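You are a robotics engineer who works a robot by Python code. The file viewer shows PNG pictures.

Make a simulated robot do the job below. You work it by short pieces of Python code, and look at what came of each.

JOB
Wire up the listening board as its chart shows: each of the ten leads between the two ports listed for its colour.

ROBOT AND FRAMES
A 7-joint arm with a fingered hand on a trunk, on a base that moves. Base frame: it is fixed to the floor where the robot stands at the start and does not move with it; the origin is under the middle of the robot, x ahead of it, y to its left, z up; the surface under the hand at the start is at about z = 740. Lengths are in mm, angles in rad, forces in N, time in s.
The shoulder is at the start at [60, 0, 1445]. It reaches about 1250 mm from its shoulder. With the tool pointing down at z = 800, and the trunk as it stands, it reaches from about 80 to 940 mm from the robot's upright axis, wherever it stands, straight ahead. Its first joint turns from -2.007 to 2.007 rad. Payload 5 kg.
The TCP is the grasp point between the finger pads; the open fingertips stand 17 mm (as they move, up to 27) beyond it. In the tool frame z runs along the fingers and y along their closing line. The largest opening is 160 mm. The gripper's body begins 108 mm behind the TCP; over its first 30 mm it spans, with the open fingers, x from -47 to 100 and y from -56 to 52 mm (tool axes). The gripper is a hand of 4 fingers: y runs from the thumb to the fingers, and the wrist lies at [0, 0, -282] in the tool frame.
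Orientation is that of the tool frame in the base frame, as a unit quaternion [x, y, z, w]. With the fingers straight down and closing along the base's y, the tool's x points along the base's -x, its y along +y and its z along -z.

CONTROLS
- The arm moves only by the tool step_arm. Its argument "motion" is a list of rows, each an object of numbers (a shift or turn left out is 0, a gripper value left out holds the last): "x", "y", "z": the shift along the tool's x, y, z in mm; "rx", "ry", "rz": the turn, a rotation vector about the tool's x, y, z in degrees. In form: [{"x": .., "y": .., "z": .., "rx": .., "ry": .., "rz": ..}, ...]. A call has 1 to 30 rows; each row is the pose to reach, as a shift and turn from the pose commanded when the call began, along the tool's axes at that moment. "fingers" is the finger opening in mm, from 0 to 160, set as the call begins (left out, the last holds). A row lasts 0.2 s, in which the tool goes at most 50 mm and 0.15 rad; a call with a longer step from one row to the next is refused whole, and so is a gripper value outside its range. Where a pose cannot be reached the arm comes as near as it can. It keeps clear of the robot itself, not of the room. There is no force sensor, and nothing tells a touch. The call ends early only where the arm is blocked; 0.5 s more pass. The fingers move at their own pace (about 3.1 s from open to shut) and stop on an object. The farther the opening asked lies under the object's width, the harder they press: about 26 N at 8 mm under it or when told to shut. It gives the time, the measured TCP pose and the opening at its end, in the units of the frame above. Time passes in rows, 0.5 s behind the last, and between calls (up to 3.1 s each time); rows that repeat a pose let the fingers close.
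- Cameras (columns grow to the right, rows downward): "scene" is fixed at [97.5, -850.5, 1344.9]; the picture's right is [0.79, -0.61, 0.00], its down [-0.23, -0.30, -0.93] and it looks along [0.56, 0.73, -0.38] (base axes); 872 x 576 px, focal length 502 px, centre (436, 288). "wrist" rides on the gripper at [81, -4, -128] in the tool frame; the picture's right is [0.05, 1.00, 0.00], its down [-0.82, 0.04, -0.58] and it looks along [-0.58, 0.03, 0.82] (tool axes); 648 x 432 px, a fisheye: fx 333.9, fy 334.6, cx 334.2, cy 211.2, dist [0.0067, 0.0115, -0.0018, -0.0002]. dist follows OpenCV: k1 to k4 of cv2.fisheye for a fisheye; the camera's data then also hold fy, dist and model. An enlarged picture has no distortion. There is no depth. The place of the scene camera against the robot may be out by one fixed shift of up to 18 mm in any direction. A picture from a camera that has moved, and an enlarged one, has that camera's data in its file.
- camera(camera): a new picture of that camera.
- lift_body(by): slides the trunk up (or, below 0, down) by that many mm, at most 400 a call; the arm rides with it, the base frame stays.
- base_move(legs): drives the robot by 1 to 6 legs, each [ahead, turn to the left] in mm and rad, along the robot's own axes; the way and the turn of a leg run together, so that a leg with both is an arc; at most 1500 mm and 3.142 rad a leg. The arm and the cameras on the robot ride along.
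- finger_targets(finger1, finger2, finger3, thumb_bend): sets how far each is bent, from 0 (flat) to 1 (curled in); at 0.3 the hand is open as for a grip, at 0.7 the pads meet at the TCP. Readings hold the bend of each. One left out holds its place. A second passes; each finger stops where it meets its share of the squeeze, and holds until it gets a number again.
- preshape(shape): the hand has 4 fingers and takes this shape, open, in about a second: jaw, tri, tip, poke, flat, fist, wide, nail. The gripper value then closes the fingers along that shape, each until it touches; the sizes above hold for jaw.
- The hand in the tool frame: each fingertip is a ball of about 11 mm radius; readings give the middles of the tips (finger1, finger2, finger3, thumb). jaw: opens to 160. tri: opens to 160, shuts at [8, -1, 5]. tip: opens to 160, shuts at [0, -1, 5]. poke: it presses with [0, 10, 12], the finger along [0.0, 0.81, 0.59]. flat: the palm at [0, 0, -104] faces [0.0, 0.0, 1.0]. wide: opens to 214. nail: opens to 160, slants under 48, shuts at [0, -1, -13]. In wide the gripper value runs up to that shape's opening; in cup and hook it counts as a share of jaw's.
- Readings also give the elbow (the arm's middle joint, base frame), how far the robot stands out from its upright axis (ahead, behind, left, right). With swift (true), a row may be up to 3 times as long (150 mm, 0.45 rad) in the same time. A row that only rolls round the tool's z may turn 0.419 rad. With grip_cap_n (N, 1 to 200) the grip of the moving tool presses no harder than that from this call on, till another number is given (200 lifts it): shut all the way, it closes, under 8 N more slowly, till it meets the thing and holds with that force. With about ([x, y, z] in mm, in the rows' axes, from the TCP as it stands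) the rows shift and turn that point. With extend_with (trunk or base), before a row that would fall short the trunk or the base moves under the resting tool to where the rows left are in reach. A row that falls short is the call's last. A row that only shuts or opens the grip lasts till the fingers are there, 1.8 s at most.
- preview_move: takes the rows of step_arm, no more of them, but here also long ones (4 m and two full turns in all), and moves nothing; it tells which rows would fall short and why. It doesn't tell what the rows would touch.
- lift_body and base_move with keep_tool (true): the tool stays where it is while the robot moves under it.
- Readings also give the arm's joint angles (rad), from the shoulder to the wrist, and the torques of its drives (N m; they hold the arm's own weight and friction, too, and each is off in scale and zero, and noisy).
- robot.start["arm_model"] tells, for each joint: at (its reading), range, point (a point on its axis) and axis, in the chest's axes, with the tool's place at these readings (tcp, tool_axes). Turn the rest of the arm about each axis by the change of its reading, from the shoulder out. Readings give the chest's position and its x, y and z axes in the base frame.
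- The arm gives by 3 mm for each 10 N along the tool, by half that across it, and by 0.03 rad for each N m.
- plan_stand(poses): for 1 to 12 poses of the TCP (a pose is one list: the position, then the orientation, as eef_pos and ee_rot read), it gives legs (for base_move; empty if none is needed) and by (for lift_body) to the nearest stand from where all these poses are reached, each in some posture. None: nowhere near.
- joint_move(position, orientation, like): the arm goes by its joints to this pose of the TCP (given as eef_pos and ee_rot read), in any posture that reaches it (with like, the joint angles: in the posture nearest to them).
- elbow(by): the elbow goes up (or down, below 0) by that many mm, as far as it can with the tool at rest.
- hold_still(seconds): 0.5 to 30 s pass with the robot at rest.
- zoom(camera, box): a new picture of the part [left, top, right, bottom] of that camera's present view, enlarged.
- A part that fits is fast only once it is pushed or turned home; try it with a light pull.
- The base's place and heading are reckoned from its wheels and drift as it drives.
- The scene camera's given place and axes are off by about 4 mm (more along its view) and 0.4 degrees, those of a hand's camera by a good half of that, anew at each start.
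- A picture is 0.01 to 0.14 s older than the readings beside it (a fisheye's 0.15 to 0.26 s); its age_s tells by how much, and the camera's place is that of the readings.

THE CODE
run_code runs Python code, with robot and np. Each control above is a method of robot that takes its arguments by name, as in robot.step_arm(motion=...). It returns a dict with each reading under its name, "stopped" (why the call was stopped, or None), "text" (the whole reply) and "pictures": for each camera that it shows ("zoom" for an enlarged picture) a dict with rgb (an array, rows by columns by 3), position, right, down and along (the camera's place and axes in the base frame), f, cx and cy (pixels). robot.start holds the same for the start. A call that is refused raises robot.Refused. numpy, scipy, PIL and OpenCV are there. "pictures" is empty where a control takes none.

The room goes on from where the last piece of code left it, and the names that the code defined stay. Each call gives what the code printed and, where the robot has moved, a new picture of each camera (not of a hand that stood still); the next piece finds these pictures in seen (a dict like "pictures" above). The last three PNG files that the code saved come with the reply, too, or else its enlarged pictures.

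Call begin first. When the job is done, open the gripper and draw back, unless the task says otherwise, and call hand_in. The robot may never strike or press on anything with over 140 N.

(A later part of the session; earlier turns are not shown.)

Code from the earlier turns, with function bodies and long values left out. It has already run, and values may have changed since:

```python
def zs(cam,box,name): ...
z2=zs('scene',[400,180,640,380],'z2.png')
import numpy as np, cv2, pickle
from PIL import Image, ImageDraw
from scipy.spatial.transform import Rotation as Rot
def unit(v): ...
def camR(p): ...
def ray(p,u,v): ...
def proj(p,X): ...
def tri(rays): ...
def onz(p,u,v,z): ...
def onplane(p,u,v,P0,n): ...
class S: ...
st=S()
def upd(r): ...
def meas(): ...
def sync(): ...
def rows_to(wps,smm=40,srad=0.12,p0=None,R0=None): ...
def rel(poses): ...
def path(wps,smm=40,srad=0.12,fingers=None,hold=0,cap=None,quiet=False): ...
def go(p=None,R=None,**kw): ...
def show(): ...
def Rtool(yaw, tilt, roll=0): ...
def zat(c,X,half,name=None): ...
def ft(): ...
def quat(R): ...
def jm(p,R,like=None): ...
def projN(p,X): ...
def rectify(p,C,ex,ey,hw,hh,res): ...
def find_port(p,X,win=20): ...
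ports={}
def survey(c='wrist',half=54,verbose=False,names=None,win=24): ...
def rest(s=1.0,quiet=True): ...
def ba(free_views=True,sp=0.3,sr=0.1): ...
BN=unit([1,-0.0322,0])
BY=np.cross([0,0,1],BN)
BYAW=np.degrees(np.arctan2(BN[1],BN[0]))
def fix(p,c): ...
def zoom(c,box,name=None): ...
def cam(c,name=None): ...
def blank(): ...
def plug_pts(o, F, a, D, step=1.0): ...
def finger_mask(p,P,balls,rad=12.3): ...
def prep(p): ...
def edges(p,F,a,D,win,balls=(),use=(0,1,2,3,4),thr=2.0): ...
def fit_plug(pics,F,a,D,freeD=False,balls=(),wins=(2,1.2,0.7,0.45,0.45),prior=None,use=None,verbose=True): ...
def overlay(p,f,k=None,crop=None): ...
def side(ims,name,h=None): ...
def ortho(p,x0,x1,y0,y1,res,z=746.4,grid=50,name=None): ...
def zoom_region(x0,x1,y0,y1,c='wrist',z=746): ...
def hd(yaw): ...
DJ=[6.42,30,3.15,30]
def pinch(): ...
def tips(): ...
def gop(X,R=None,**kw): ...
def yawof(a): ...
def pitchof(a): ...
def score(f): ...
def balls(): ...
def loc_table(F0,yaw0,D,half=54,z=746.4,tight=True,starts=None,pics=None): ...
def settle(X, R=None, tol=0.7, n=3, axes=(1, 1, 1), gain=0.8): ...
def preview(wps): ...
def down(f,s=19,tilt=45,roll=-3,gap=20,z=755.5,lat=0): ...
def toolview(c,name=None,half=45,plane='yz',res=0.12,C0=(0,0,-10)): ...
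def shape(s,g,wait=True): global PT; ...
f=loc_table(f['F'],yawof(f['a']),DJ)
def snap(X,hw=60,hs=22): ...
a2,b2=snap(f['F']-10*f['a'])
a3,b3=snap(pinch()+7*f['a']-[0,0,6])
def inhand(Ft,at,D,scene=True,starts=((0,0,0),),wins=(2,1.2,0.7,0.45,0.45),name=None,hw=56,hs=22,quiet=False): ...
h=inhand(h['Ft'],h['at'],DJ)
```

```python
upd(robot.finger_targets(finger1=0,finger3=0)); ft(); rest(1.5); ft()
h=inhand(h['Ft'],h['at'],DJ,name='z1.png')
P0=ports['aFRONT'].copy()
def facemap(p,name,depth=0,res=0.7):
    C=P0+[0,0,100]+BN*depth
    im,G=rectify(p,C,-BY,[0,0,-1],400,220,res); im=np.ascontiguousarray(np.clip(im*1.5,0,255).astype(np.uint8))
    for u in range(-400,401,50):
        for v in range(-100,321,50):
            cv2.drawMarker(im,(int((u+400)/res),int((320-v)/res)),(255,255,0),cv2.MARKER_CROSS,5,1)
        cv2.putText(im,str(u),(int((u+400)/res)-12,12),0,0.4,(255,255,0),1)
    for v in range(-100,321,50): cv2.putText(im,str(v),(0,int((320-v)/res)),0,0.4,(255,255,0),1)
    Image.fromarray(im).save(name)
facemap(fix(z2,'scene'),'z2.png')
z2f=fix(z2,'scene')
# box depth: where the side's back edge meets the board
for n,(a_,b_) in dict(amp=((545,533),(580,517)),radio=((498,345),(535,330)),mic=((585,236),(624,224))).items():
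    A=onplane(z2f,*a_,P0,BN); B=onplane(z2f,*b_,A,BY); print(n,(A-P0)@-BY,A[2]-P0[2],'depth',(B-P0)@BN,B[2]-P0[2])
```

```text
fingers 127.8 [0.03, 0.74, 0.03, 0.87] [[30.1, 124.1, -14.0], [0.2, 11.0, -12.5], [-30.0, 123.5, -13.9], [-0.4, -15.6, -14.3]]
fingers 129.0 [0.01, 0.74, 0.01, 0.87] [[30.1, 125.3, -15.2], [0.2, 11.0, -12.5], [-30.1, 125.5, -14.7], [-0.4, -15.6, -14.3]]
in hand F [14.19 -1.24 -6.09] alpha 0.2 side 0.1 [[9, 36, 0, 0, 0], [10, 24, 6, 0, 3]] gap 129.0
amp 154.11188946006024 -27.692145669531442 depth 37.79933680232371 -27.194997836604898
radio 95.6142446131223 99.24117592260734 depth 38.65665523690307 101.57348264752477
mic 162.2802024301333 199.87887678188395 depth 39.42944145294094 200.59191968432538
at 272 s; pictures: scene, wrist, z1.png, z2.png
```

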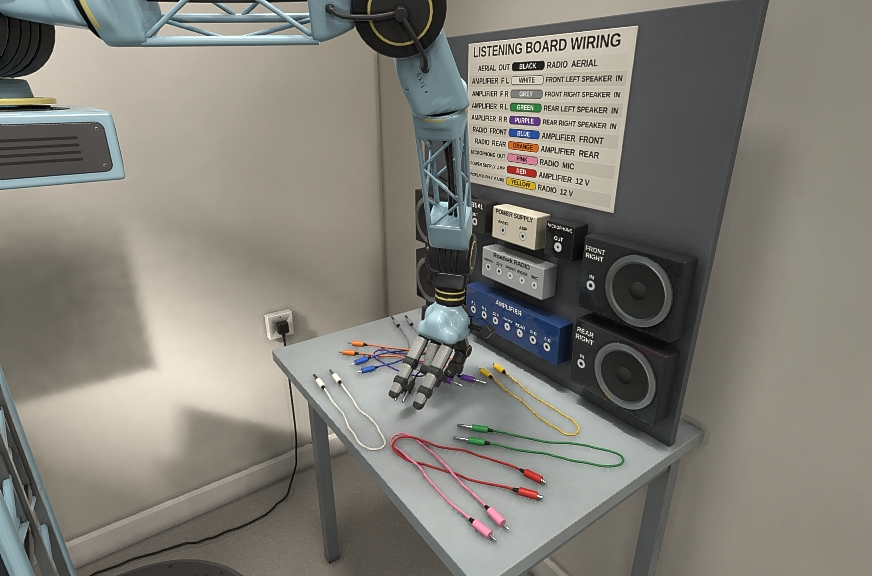

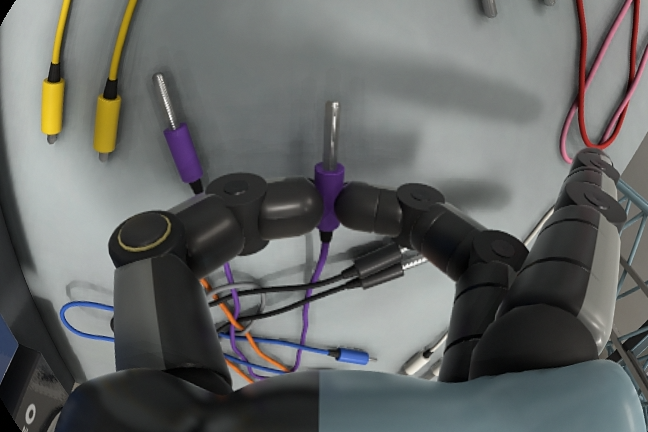

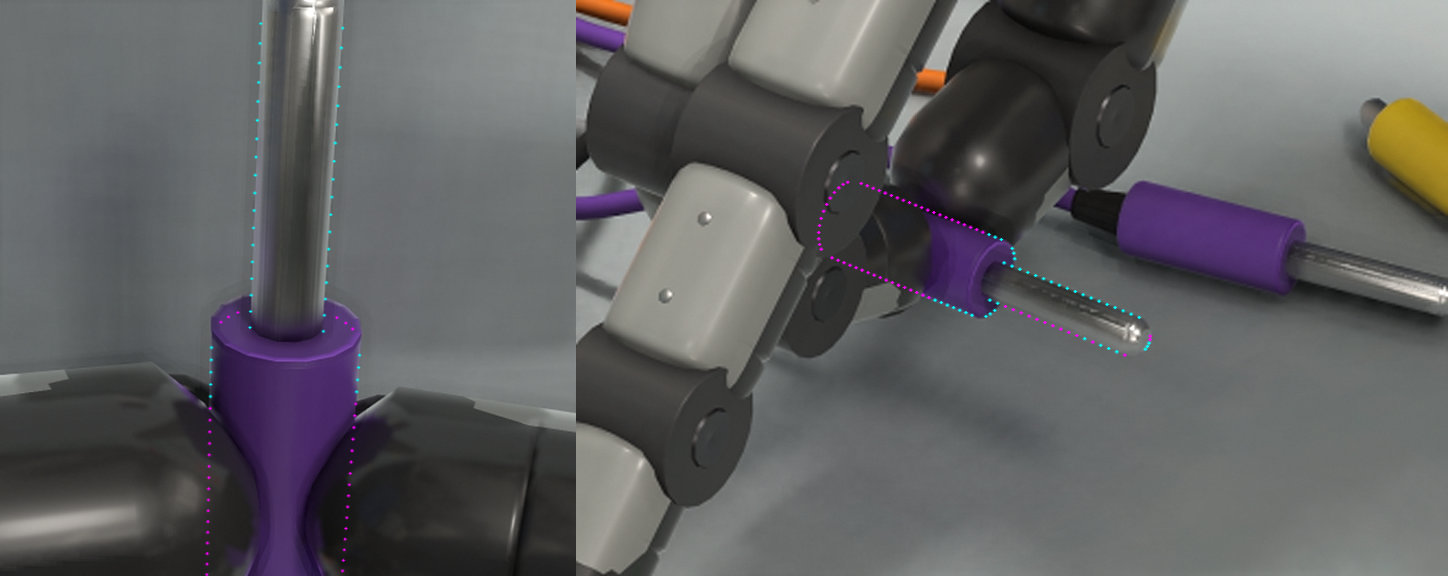

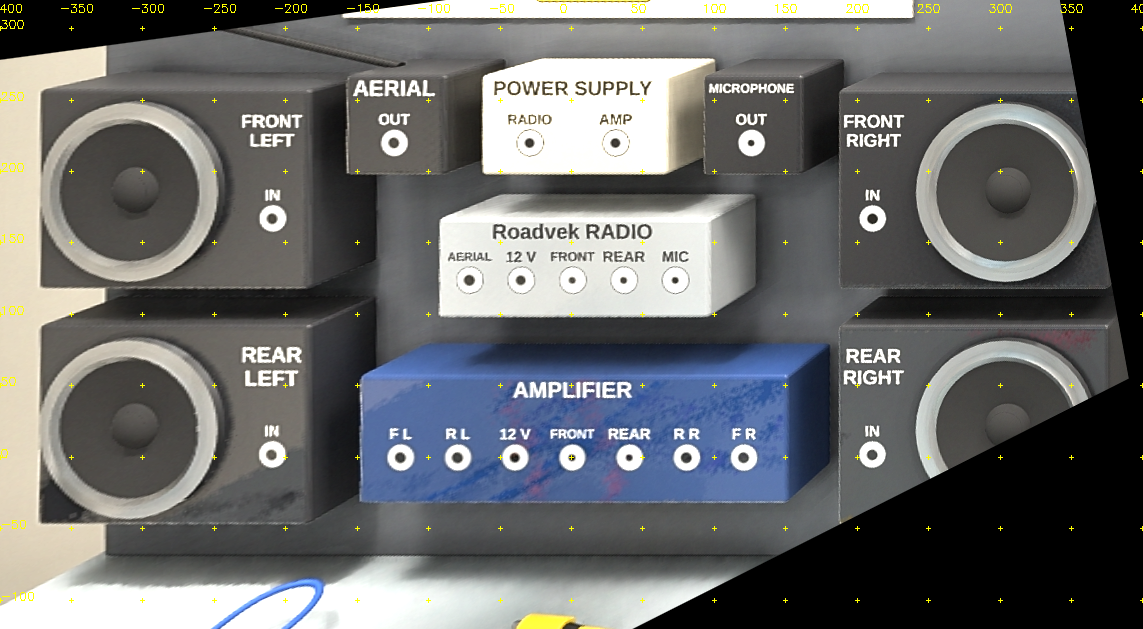

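```python
PA=np.array([0,-1.2,-6.1])
def goa(X,R=None,**kw):
    R=st.R if R is None else R
    return go(np.array(X,float)-R@PA,R,**kw)
def ft2(): print(st.last['fingertips'][1],st.last['fingertips'][3])
Xg=np.array([668,-139,0.])
for tl in (-28,-38):
    goa(Xg+[0,0,775],Rtool(-74.5,tl,-6),quiet=True); rest(0.5)
    goa(Xg+[0,0,755],smm=4,quiet=True); rest(0.5); ft2(); print(tips()[:,2])
    p,R=meas(); A=p+R@PA; ang=np.arcsin((A[2]-743.2)/43); at=R.T@(hd(-74.5)*np.cos(ang)-[0,0,np.sin(ang)])
    h1=inhand(PA+14.5*at,at,DJ,name='z1.png',starts=[(0,0,0),(0,0,2),(0,0,-2)])
    goa(Xg+[0,0,775],smm=8,quiet=True); rest(1); ft2()
    h2=inhand(h1['Ft'],h1['at'],DJ,name='z2.png',starts=[(0,0,0),(0,0,2),(0,0,-2)],wins=(4,3,2,1.2,.7,.45))
    break
```

```text
[0.2, 11.0, -12.5] [-0.4, -15.6, -14.3]
[763.57 762.79 790.98 761.8 ]
in hand F [14.74 -0.23 -7.3 ] alpha -5.0 side -3.6 [[6, 10, 0, 0, 0], [0, 25, 0, 0, 4]] gap 129.1
[0.2, 11.0, -12.5] [-0.4, -15.6, -14.3]
in hand F [13.46 -0.57 -4.04] alpha -2.1 side 0.3 [[8, 32, 6, 0, 0], [0, 12, 0, 0, 2]] gap 129.1
at 278 s; pictures: scene, wrist, z1.png, z2.png
```

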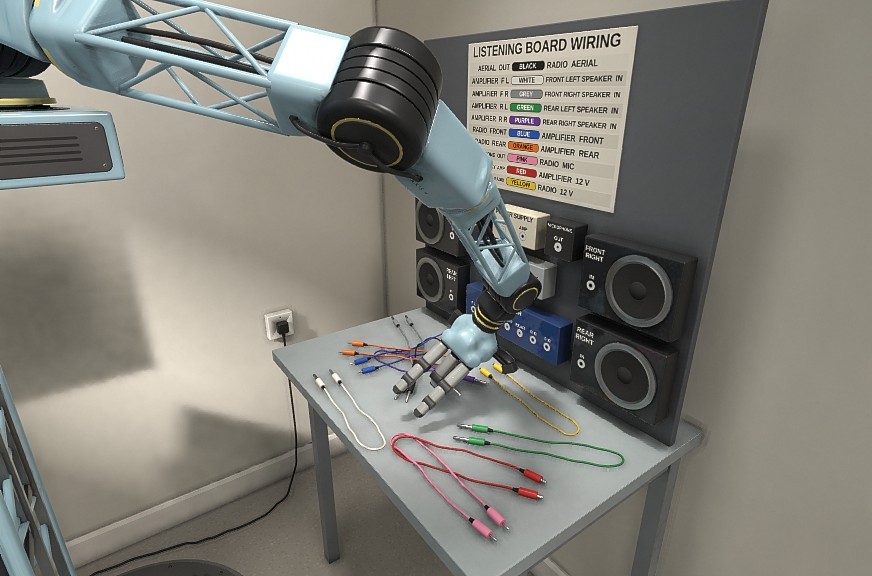

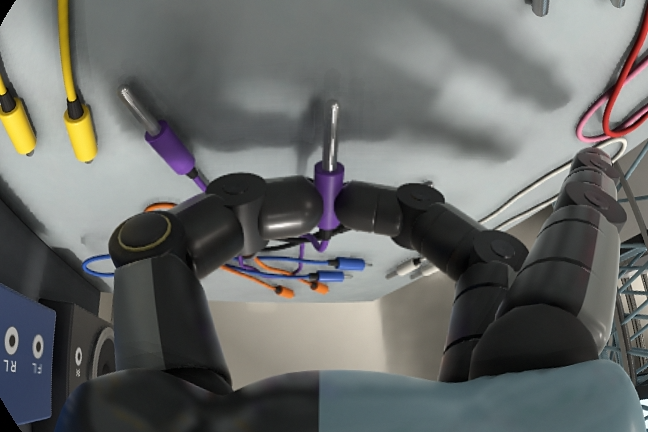

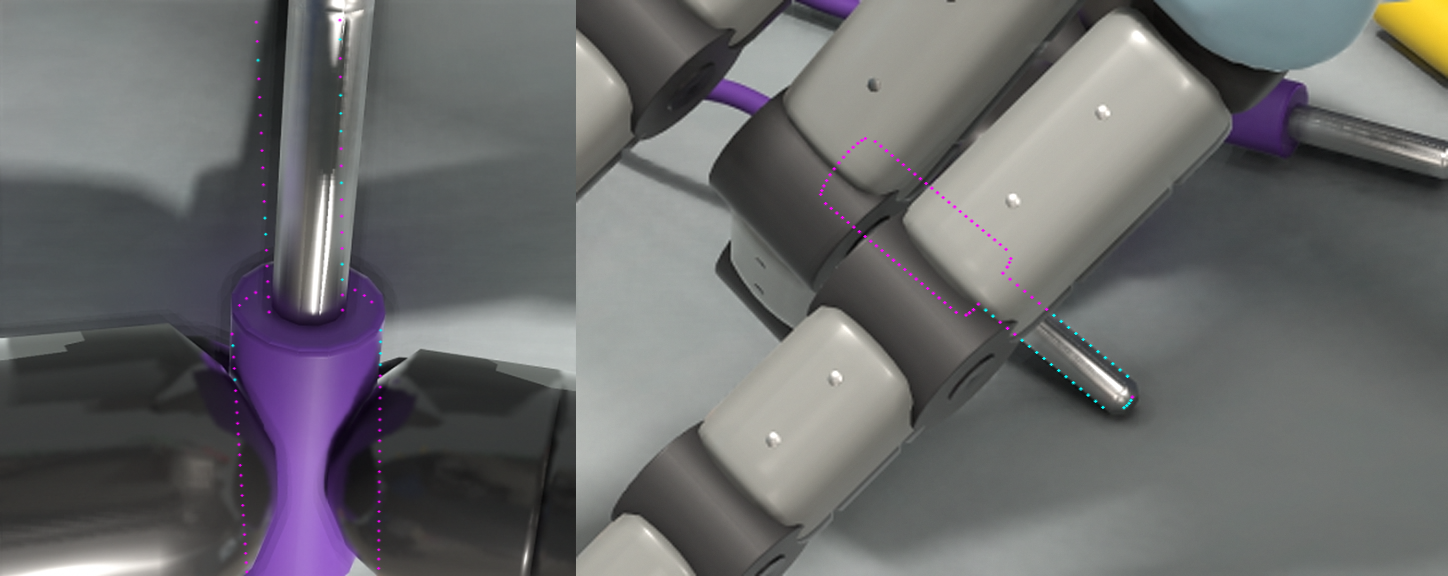

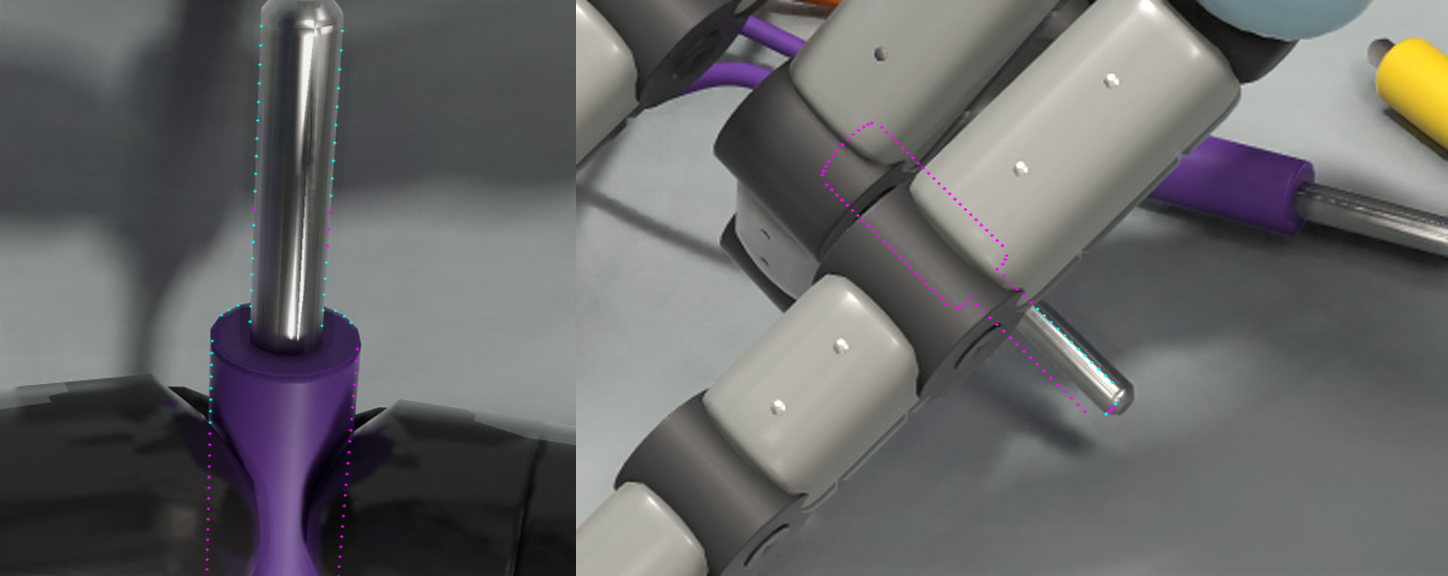

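```python
goa([668,-139,785],Rtool(-74.5,0,-5),quiet=True)
goa([690,-200,770],Rtool(-60,0,-5),smm=15,quiet=True); rest(0.5)
goa([690,-200,747.5],smm=6,quiet=True); rest(0.5); print(tips()[:,2])
go(fingers=24,hold=2,quiet=True); ft()
go(st.p+[0,0,70],smm=15)
r=upd(robot.elbow(by=200)); show()
print(preview([(st.p,Rtool(-150,0,0)),(st.p,Rtool(120,0,0))]))
print(preview([(st.p,Rtool(30,0,0)),(st.p,Rtool(120,0,0))]))
```

```text
[766.94 754.09 766.26 754.48]
nail 24.0 [0.03, 0.7, 0.01, 0.54] [[29.5, 122.6, -13.1], [-0.1, 22.2, -12.5], [-30.1, 125.5, -14.7], [0.1, -24.0, -13.6]]
t 286.0 pos [ 689.4 -200.2  813.4] err [0.9  0.66 1.87] rot err deg [-0.02  0.03 -0.22] gap 24.0 q [0.66, 1.393, 0.522, 1.531, 1.979, -0.654, 0.019]
t 287.3 pos [ 688.  -199.6  811.2] err [-0.5   1.26 -0.33] rot err deg [-0.15  0.25  0.04] gap 24.0 q [0.442, 1.316, 0.218, 1.527, 2.457, -0.454, -0.262]
every row is in reach
fingertips at the last pose, as now bent (base frame): [[779.0, -114.0, 824.0], [707.0, -190.0, 823.0], [812.0, -164.0, 826.0], [667.0, -213.0, 825.0]]
every row is in reach
fingertips at the last pose, as now bent (base frame): [[779.0, -114.0, 824.0], [707.0, -190.0, 823.0], [812.0, -164.0, 826.0], [667.0, -213.0, 825.0]]
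at 287 s; pictures: scene, wrist
```

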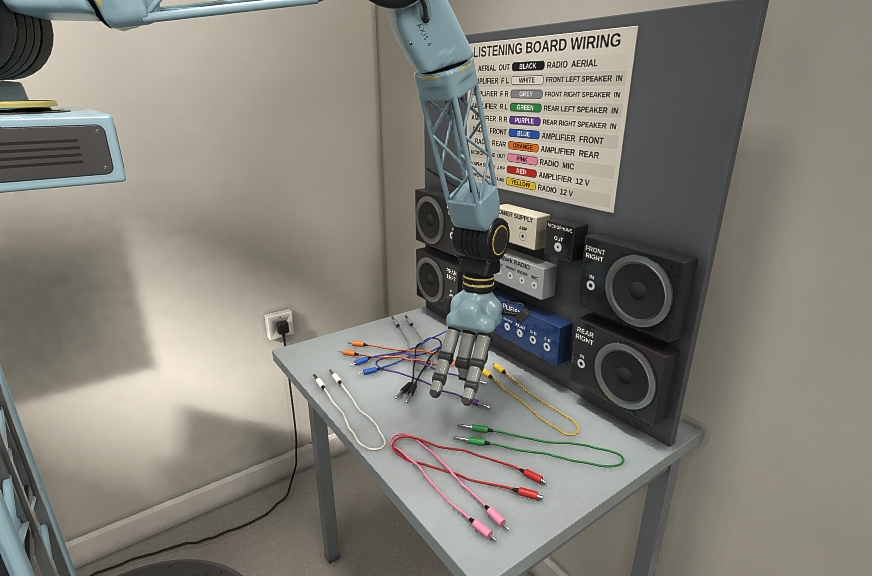

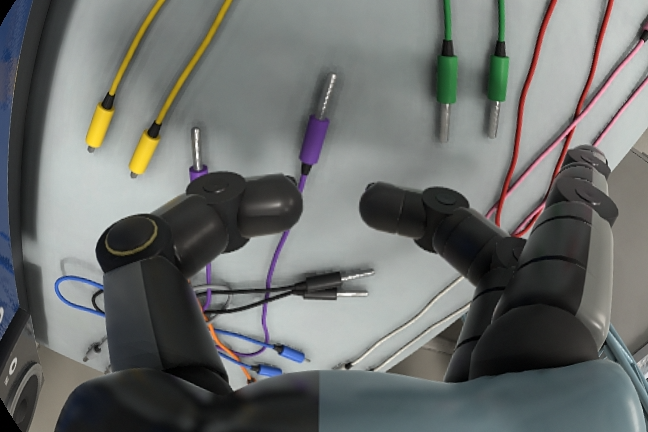

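```python
def Rg(yaw,tilt=0,roll=0):
    return Rtool(yaw,tilt,roll)@np.diag([-1.,-1.,1.])
go([620,-200,950],Rtool(-60,0,0),quiet=True)
jm([620,-200,950],Rg(-60),like=[0.3,1.0,0,1.9,0,0.3,-1.0])
gop([700,-215,790],Rg(-68,0,5)); rest(0.8)
cam('wrist'); ortho(zoom_region(620,780,-290,-130),620,780,-290,-130,0.25,grid=20,name='z1.png')
```

```text
t 294.2 pos [ 620.5 -200.2  949.1] err [ 0.5 -0.2 -0.9] rot err deg [ 0.11  0.2  -0.1 ] gap 24.0 q [0.332, 0.974, -0.016, 1.913, 0.058, 0.26, -0.916]
t 295.7 pos [ 701.1 -214.5  778. ] err [-0.33 -0.08 -0.09] rot err deg [-0.11  0.27 -0.21] gap 23.3 q [0.375, 1.344, 0.038, 1.534, 0.101, 0.204, -0.846]
at 296 s; pictures: scene, wrist, z1.png
```

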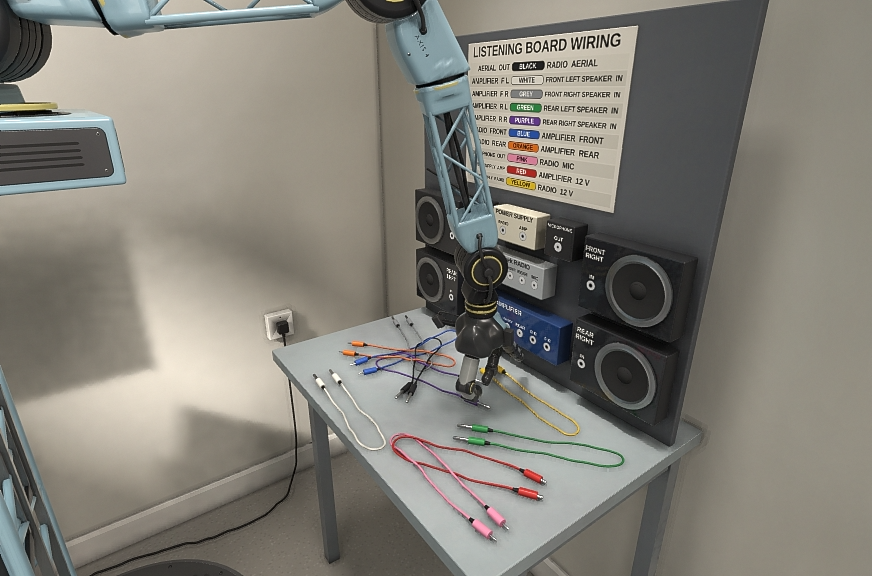

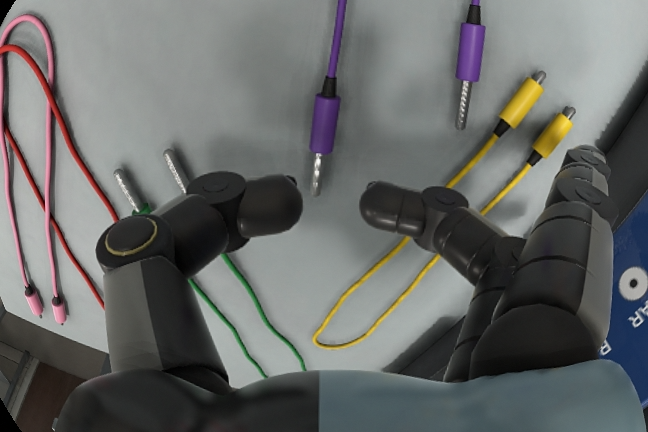

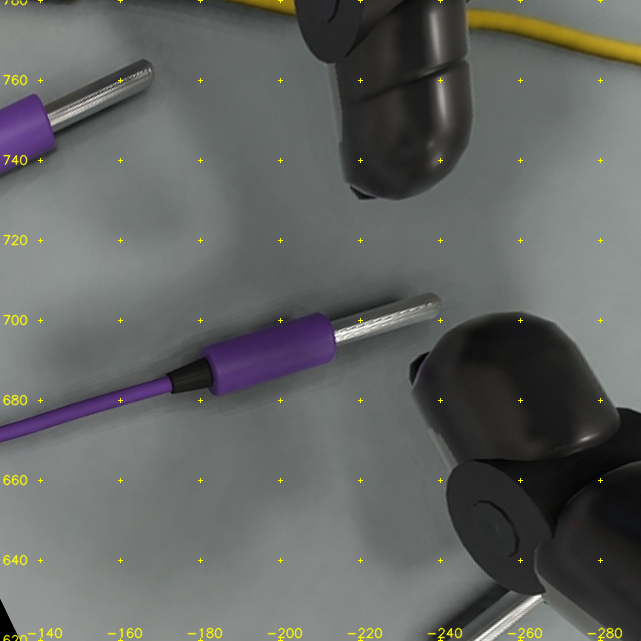

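```python
def down(f,s=25,tilt=0,roll=5,gap=21,z=750.5,lat=0):
    a=unit([f['a'][0],f['a'][1],0]); X=f['F']-s*a+lat*np.cross([0,0,1],a); R=Rg(yawof(a),tilt,roll)
    X[2]=max(pinch()[2],z+22); gop(X,R,fingers=gap,smm=30,quiet=True)
    X[2]=z+7; gop(X,R,smm=12,quiet=True); rest(0.5)
    e=settle(X,tol=0.8)
    go(st.p-[0,0,7],smm=4,quiet=True); X[2]=z; e=pinch()-X
    print('down err along %.1f left %.1f z %.1f'%(e@a,e@np.cross([0,0,1],a),e[2]),'tips z',tips()[:,2],'gap',st.last['finger_gap'])
    return X
def close(n=1):
    for i in range(n): go(fingers=0,cap=200,quiet=True)
    g=st.last['finger_gap']
    upd(robot.finger_targets(finger1=0,finger3=0)); t=np.array(st.last['fingertips'])
    print('closed gap',g,'span %.1f'%(t[1,1]-t[3,1]),t[1],t[3])
def span():
    t=np.array(st.last['fingertips']); return round(t[1,1]-t[3,1],1)
f=loc_table([695.5,-211],-72,DJ)
down(f,s=37,roll=6,gap=18); close(2)
a2,b2=snap(f['F']-15*f['a'])
go(st.p+[0,0,30],smm=8,quiet=True); rest(0.6); print(span())
a3,b3=snap(pinch()+22*f['a']-[0,0,6])
side([a2['rgb'],a3['rgb']],'z1.png',h=520); side([b2['rgb'],b3['rgb']],'z2.png',h=520)
```

```text
plug F [ 695.76 -210.75  746.41] yaw -73.2 pitch -0.0 [[48, 31, 13, 6, 0]]
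down err along -0.6 left 0.6 z 2.4 tips z [767.16 754.8  764.54 753.39] gap 18.5
closed gap 0.0 span 20.3 [  0.2   7.2 -12.3] [ -0.3 -13.1 -15.1]
19.4
at 308 s; pictures: scene, wrist, z1.png, z2.png
```

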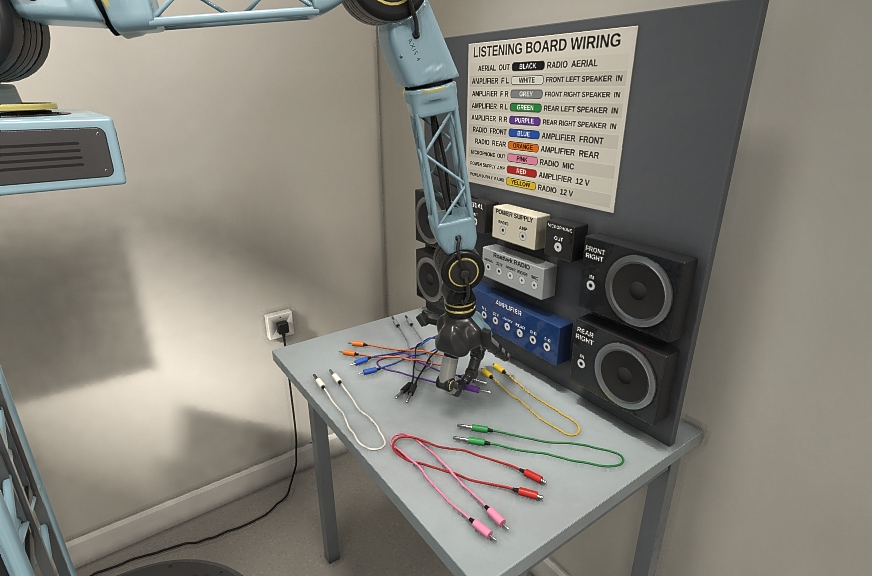

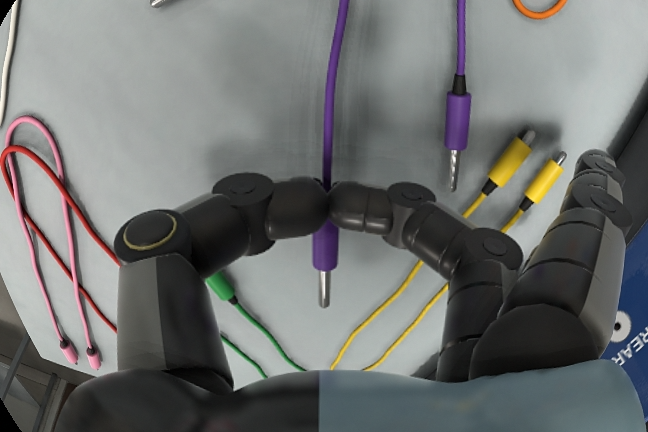

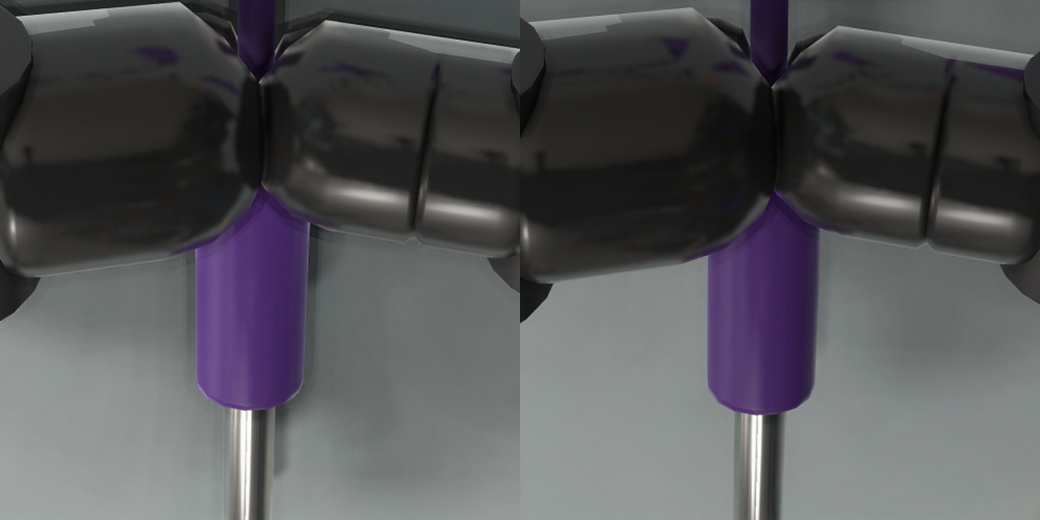

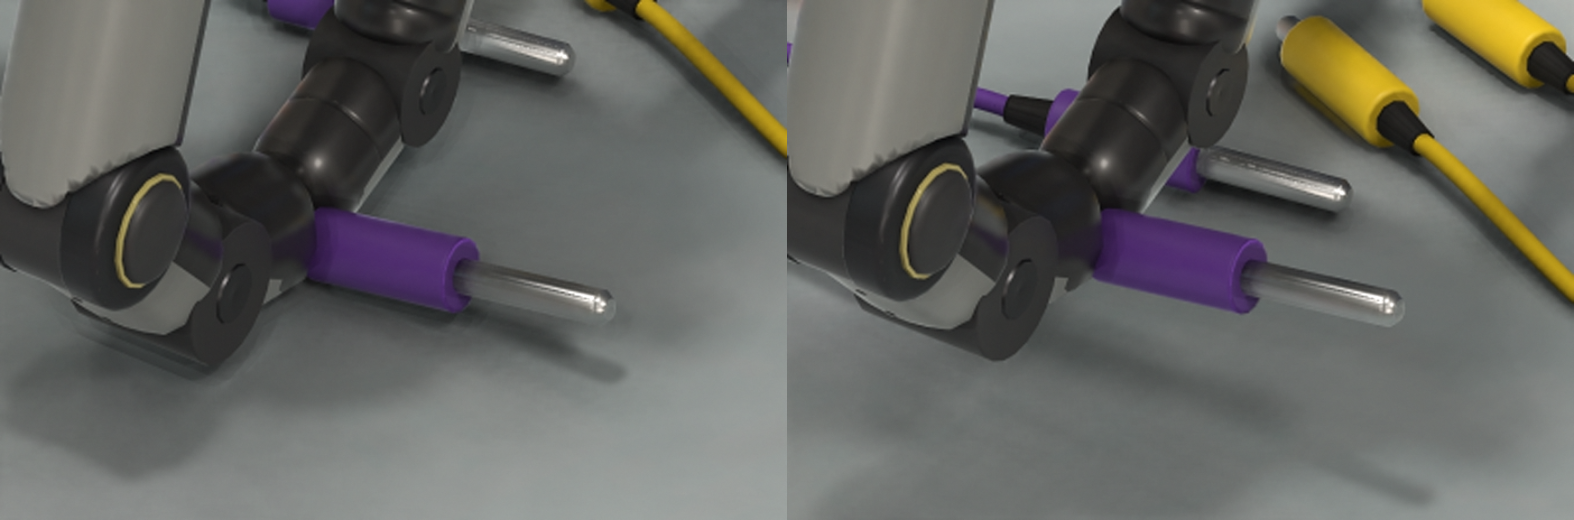

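```python
def inhand(Ft,at,D,scene=True,starts=((0,0,0),),wins=(2,1.2,0.7,0.45,0.45),name=None,hw=56,hs=22,quiet=False,pics=None):
    p,R=meas(); F0=p+R@np.array(Ft,float); a0=R@unit(at)
    C=F0+a0*(D[3]-22)/2
    if pics is None:
        cam('wrist'); pics=[zat('wrist',C,hw)]
        if scene: cam('scene'); pics.append(zat('scene',C,hs))
    best=None
    for d in starts:
        f=fit_plug(pics,F0+R@np.array(d,float),a0,D,balls=balls(),wins=wins,verbose=False)
        if best is None or score(f)>score(best): best=f
    f=best; f['Ft']=R.T@(f['F']-p); f['at']=R.T@f['a']; f['pics']=pics
    if not quiet: print('in hand F',f['Ft'],'alpha %.1f side %.1f'%(np.degrees(np.arcsin(f['at'][2])),np.degrees(np.arcsin(f['at'][1]))),f['inl'],'span',span())
    if name: side([overlay(p_,f,i) for i,p_ in enumerate(pics)],name,h=576)
    return f
p,R=meas()
F,e=tri([ray(a3,(762-520)*648/520,398*648/520),ray(b3,(1252-787)*576/520,277*576/520)]); T,e2=tri([ray(a3,(758-520)*648/520,520*648/520),ray(b3,(1385-787)*576/520,305*576/520)])
print(R.T@(F-p),e,R.T@unit(T-F),e2)
h=inhand(R.T@(F-p),[-1,0,-0.12],DJ,name='z1.png',starts=[(0,0,0),(0,0,1.5),(0,0,-1.5),(1.5,0,0),(-1.5,0,0)])
rest(5); h=inhand(h['Ft'],h['at'],DJ)
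```

```text
[-38.8   -3.41 -11.42] [1.0141125605582868, 1.0141125605583412] [-1.    0.07 -0.03] [1.0186747965672214, 1.0186747965675491]
in hand F [-38.77  -2.89  -9.87] alpha -8.1 side 0.9 [[32, 23, 11, 0, 4], [42, 29, 0, 1, 0]] span 19.4
in hand F [-38.79  -2.8   -9.74] alpha -8.1 side 0.9 [[31, 26, 12, 0, 5], [42, 27, 0, 0, 0]] span 19.4
at 313 s; pictures: scene, wrist, z1.png
```

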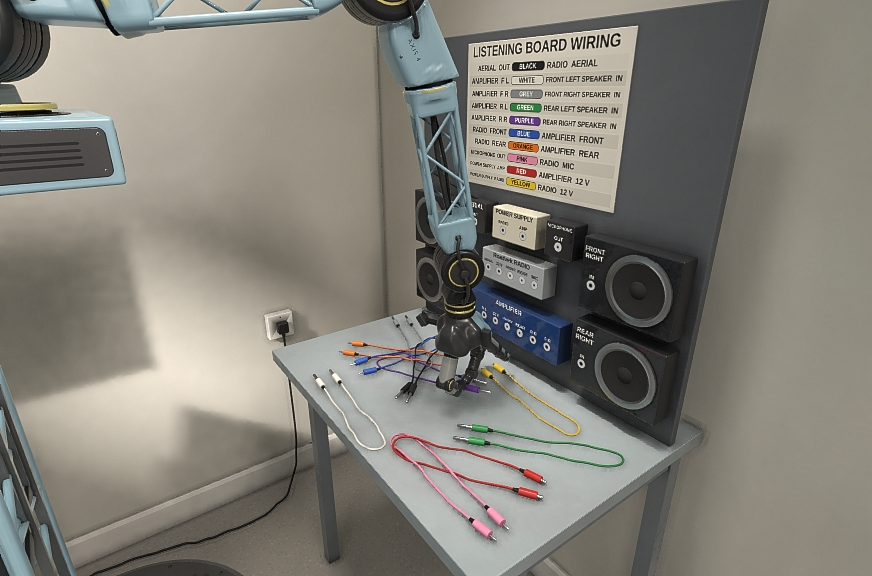

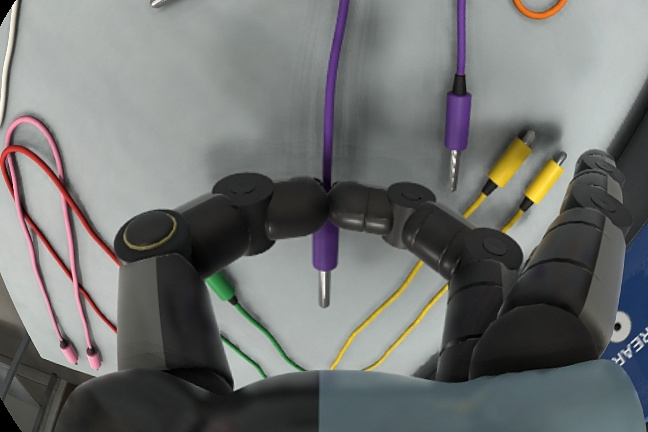

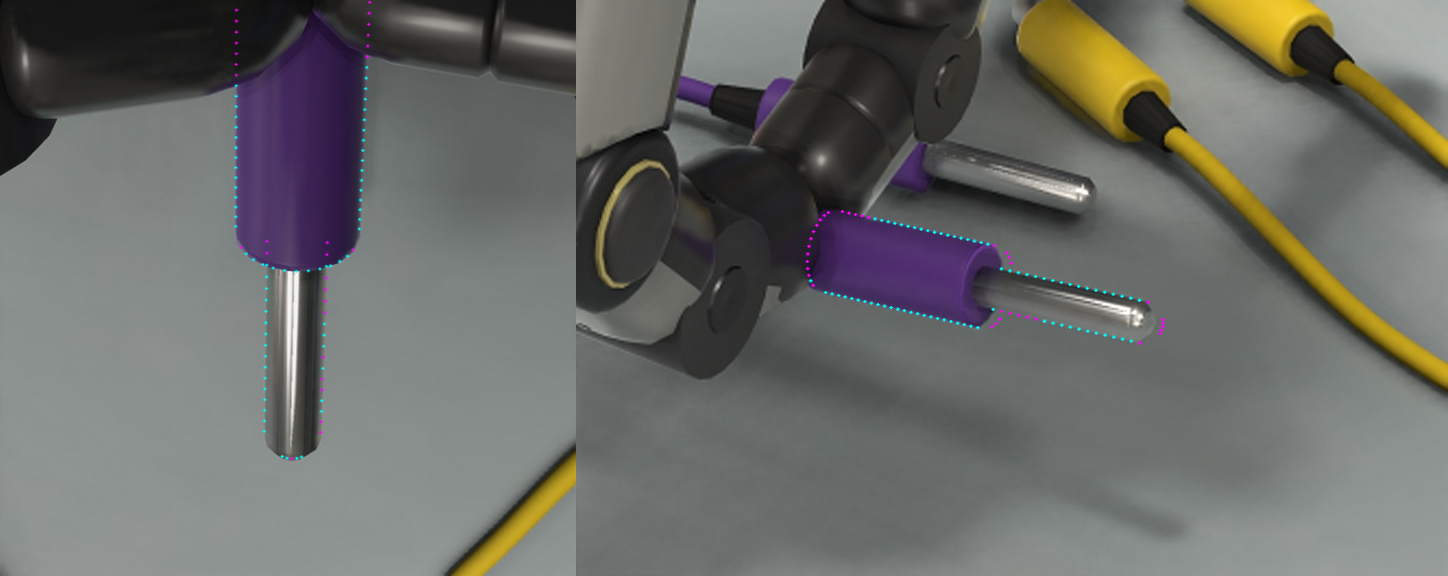

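```python
gop([690,-230,800],Rg(-44,0,0),smm=20); rest(0.8)
cam('scene'); p,R=meas(); C=p+R@np.array([0,0,-160.]); print('view dir in tool',R.T@unit(C-st.pics['scene']['position']))
z=zat('scene',C,115)
im,G=rectify(z,C,-R[:,0],R[:,2],130,200,0.45); im=np.ascontiguousarray(np.clip(im*1.7,0,255).astype(np.uint8))
for u in range(-120,121,20):
    for v in range(-360,41,20):
        cv2.drawMarker(im,(int((-u+130)/.45),int((v+360)/.45)),(255,0,0) if u==0 or v%100==0 else (255,255,0),cv2.MARKER_CROSS,5,1)
Image.fromarray(im).save('z1.png')
```

```text
t 314.0 pos [ 690.7 -231.1  786.7] err [ 0.35 -1.46 -1.3 ] rot err deg [-0.06  0.15 -0.31] gap 127.9 q [0.374, 1.332, 0.033, 1.513, -0.117, 0.298, -1.054]
view dir in tool [0.   0.91 0.42]
at 315 s; pictures: scene, wrist, z1.png
```

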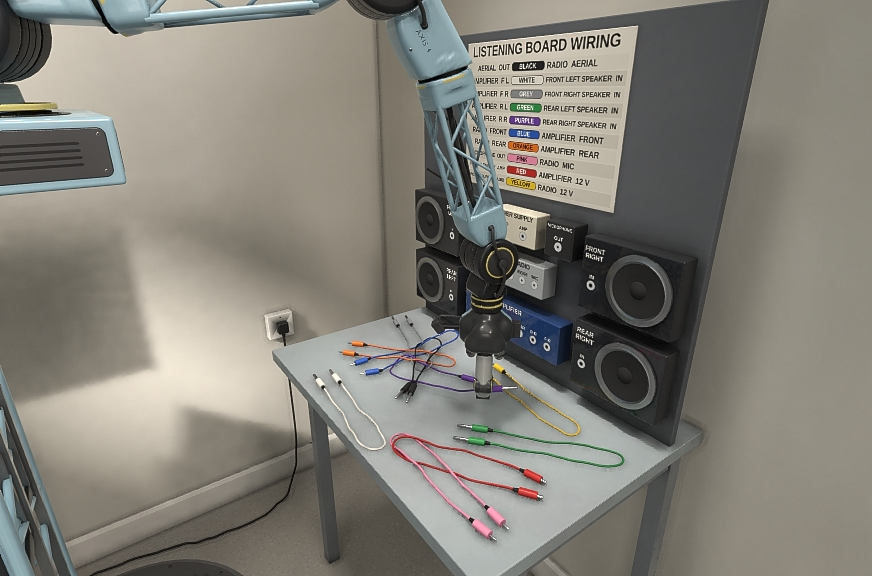

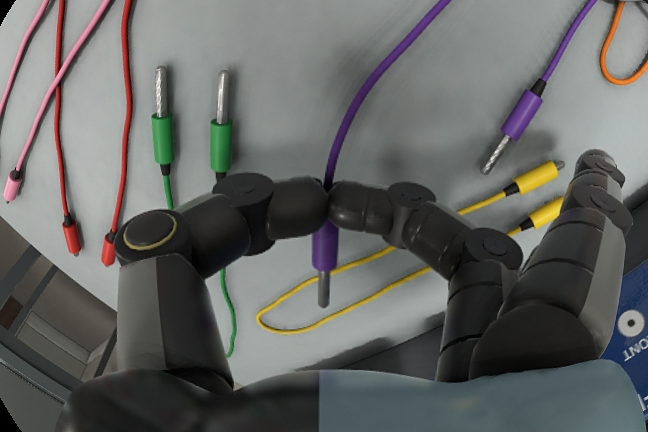

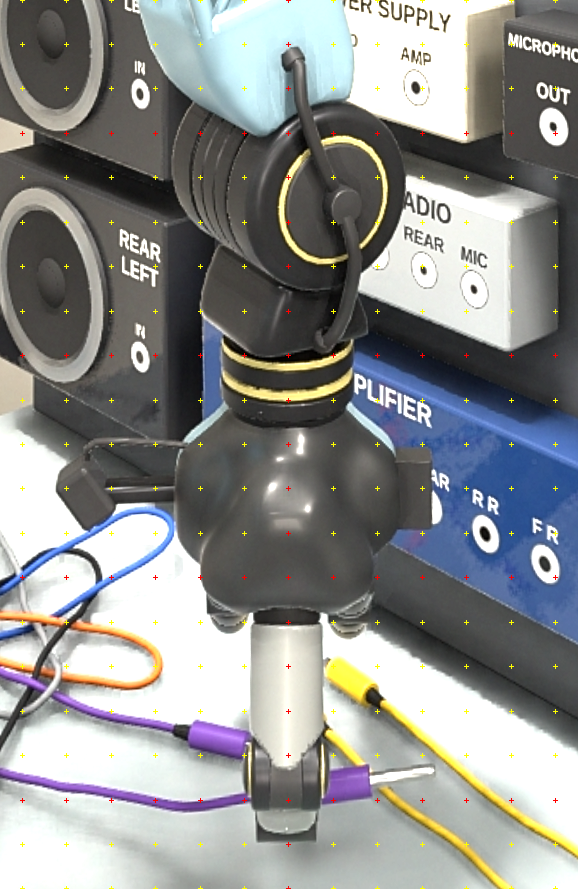

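```python
lib7=r'''
UP=np.array([0,0,1.]); BU=-BY
BOX=[(-150,150,-31,58),(-95,95,99,168),(-160,-92,199,268),(-65,65,199,268),(92,160,199,268),(187,372,-46,93),(187,372,119,258),(-372,-187,-46,93),(-372,-187,119,258)]
def uvw(X):
    d=np.asarray(X)-P0; return np.stack([d@BU,d@UP,d@BN],-1)
def seg(a,b,r,n=12): return [(*(np.array(a)+(np.array(b)-np.array(a))*t),r) for t in np.linspace(0,1,n)]
HAND=[]
for x in(-30,30): HAND+=seg((x,41,-110),(x,125,-15),11.5,16)
HAND+=seg((0,13,-12),(0,40,-18),11,5)+seg((0,40,-18),(0,58,-50),11,5)+seg((0,58,-50),(0,40,-110),11,6)
HAND+=seg((0,-15,-14),(0,-40,-20),13,5)+seg((0,-40,-20),(0,-62,-52),15,5)+seg((0,-62,-52),(0,-40,-110),17,6)
for y in(-30,-10,10,30):
    for z in(-128,-140,-152): HAND+=[(-28,y,z,22),(28,y,z,22)]
for y in(-6,6):
    for z in np.linspace(-128,-160,5): HAND.append((-59,y,z,6))
HAND+=[(0,0,-190,32),(0,0,-225,42),(0,0,-282,64),(85,-4,-134,22)]
HAND=np.array(HAND,float)
def sd_board(X):
    q=uvw(X); d=40-q[:,2]
    for u0,u1,v0,v1 in BOX:
        e=np.stack([np.maximum(u0-q[:,0],q[:,0]-u1),np.maximum(v0-q[:,1],q[:,1]-v1),-q[:,2]],1)
        d=np.minimum(d,np.linalg.norm(np.maximum(e,0),axis=1)+np.minimum(e.max(1),0))
    for u in(-305,305):
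        for v in(23,188):
            e=np.stack([np.hypot(q[:,0]-u,q[:,1]-v)-62,-q[:,2]-5],1)
            d=np.minimum(d,np.linalg.norm(np.maximum(e,0),axis=1)+np.minimum(e.max(1),0))
    A=np.array([-135,268,20.]);B=np.array([-275,330,20.]); t=np.clip((q-A)@(B-A)/((B-A)@(B-A)),0,1)
    d=np.minimum(d,np.linalg.norm(q-A-t[:,None]*(B-A),axis=1)-3)
    return d
def sd_plugs(X,done):
    d=np.full(len(X),999.)
    for n in done:
        q=uvw(X)-uvw(ports[n]); t=np.clip(q[:,2],-42,0); r=np.where(t>-31,6.5,4)
        d=np.minimum(d,np.linalg.norm(q-np.stack([0*t,0*t,t],1),axis=1)-r)
    return d
def Rins(beta,theta,psi=0):
    # psi>0 swings the idle fingers away from the board
    return Rg(BYAW,theta,beta)@Rot.from_rotvec([0,0,-np.radians(psi)]).as_matrix()
def clear(p,R,done=()):
    X=p+HAND[:,:3]@R.T; d=sd_board(X)-HAND[:,3]; dp=sd_plugs(X,done)-HAND[:,3]
    return d.min(),dp.min(),(X[:,2]-HAND[:,3]).min()-740,HAND[np.argmin(d),:3]
'''
open('lib7.py','w').write(lib7); exec(lib7)
PB=np.array([0,-2.5,-4.3])   # boot axis point between the nails
print(Rins(0,0,5)@np.array([0,125,0.]))
order=['sRR','aFR','aRR','aREAR','aFRONT','a12','aRL','aFL','sRL','sFR','rMIC','rREAR','rFRONT','r12','rAER','sFL','MIC','pAMP','pRADIO','AER']
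bs=list(range(-70,51,10)); print('        ',' '.join('%5d'%b for b in bs))
for i,n in enumerate(order):
    row=[]
    for b in bs:
        s='    -'
        for th in range(0,21):
            R=Rins(b,th,3); p=ports[n]-38*BN-R@PB; c=clear(p,R,order[:i])
            if c[0]>2 and c[2]>10: s='%4d%s'%(th,' ' if c[1]>1 else '*'); break
        row.append(s)
    print('%-8s'%n,' '.join(row))
```

```text
[ -6.88 124.81   0.  ]
           -70   -60   -50   -40   -30   -20   -10     0    10    20    30    40    50
sRR          -     -     -   11     6     8    13    13    13    14    14    14    15 
aFR          -     -     -   13    13    13    13     6     6     7    13*   12*   13*
aRR          -     -     -   13    13    13    13    13*   13*    6*    6*   11*   13*
aREAR        -     -     -   13    13    13    13    13*   13*   13*   13*    6*    7*
aFRONT       -     -     -   13    13    13    13    13*   13*   13*   13*   13*   13*
a12          -     -     -    7     8    13    13    13*   13*   13*   13*   13*   13*
aRL          -     -     -   11     6     7    11    13*   13*   13*   13*   13*   13*
aFL          -     -     -   13    13    11    17    17*   17*   13*   13*   13*   13*
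sRL          -     -     -   13    14    18    18    18    18    18    18*    7*   12*
sFR        12    14    14    13    11     6     3     2     2     4     8    10    15 
rMIC       13*   12    13    13    13    13    13    13    13    13    13    13    12 
rREAR      13    12    13    13    13    13    13    13*   13*   12*   13*   13*   13*
rFRONT      7*   12    13    13    13    13    13    13*   13*   13*   13*   13*   13*
r12        11*   12    14    14    14    13    14    14*   14*   14*   14*   14*   13*
rAER       14*   14    13    14    14    14    14    12*   14*   14*   14*   14*   14*
sFL        17    17    17    13    11    17    17    17    17    17    17    13    14 
MIC        14*   10*    6*    2     2     2     2     1     0     0     0     0     1 
pAMP       14*    6*    6*    1     2     2     2     1     0     0     0     0*    6*
pRADIO     14    10     6     2     2     2     2     1     0     0*    0*    0*    5*
AER        13*    6*    6*    5    18    18    18    10     0     0     0     0*    6*
at 315 s; pictures: none, as the robot has not moved
```

```python
lib8=r'''
def tip_t(h): return h['Ft']+h['at']*h['D'][3]
def pose_for(port,h,R,depth,duv=(0,0)):
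    return ports[port]+BN*depth+BU*duv[0]+UP*duv[1]-R@tip_t(h)
def look_port(port,h,name='z1.png',scene=True,wins=(2,1.2,0.7,0.45,0.45),starts=((0,0,0),),hw=62,hs=22,relocate=True):
    p,R=meas(); D=h['D']; F0=p+R@h['Ft']; a0=R@h['at']; X=ports[port]
    C=(F0-a0*15+X)/2
    cam('wrist'); w=zat('wrist',C,hw); d=find_port(w,X,16) if relocate else None; sh=np.zeros(3)
    if d is not None and np.linalg.norm(d['P']-X)<3.5:
        sh=X-d['P']; w['position']=w['position']+sh
    else: print('port not seen')
    pics=[w]
    if scene: cam('scene'); pics.append(zat('scene',C,hs))
    best=None
    for s in starts:
        f=fit_plug(pics,F0+sh+R@np.array(s,float),a0,D,balls=[b+sh for b in balls()],wins=wins,verbose=False)
        if best is None or score(f)>score(best): best=f
    f=best; f['Ft']=R.T@(f['F']-sh-p); f['at']=R.T@f['a']; f['pics']=pics; f['sh']=sh
    T=f['F']+f['a']*D[3]; f['e']=uvw(T)-uvw(X)
    print('tip-port u,v,w',f['e'],'axis u,v deg',np.degrees([f['a']@BU,f['a']@UP]),'| Ft',f['Ft'],'alpha %.1f side %.1f'%(np.degrees(np.arcsin(f['at'][2])),np.degrees(np.arcsin(f['at'][1]))),'shift',uvw(P0+sh)[:2],f['inl'],'span',span())
    if name: side([overlay(p_,f,i) for i,p_ in enumerate(pics)],name,h=576)
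    return f
'''
open('lib8.py','w').write(lib8); exec(lib8)
port='sRR'; R=Rins(-30,3,2)
p1=pose_for(port,h,R,-60); p2=pose_for(port,h,R,-15)
print(clear(p2,R), clear(pose_for(port,h,R,8),R))
path([(p1,R)],smm=18,srad=0.08); go(p2,smm=12); rest(0.7)
h=look_port(port,h,starts=[(0,0,0),(0,0,1.5),(0,0,-1.5)])
```

```text
(np.float64(34.23582198171134), np.float64(935.0), np.float64(26.70608832699304), array([   0.,    0., -282.])) (np.float64(11.50411869045297), np.float64(935.0), np.float64(26.70608832699304), array([   0.,    0., -282.]))
t 317.6 pos [ 717.  -346.8  828.6] err [-1.6  -1.23 -0.13] rot err deg [-0.08 -0.13  0.14] gap 127.8 q [-0.009, 1.4, -0.433, 1.497, -0.48, 0.211, -1.178]
t 318.7 pos [ 764.1 -348.   828.5] err [ 0.52 -0.98 -0.23] rot err deg [-0.19  0.09  0.08] gap 127.8 q [0.035, 1.415, -0.384, 1.361, -0.468, 0.321, -1.229]
tip-port u,v,w [  2.71  -3.86 -13.32] axis u,v deg [-8.72  9.67] | Ft [-40.11  -0.82  -6.04] alpha -9.6 side 0.6 shift [ 2.34 -0.64] [[23, 27, 13, 0, 5], [5, 7, 1, 0, 0]] span 19.4
at 319 s; pictures: scene, wrist, z1.png
```

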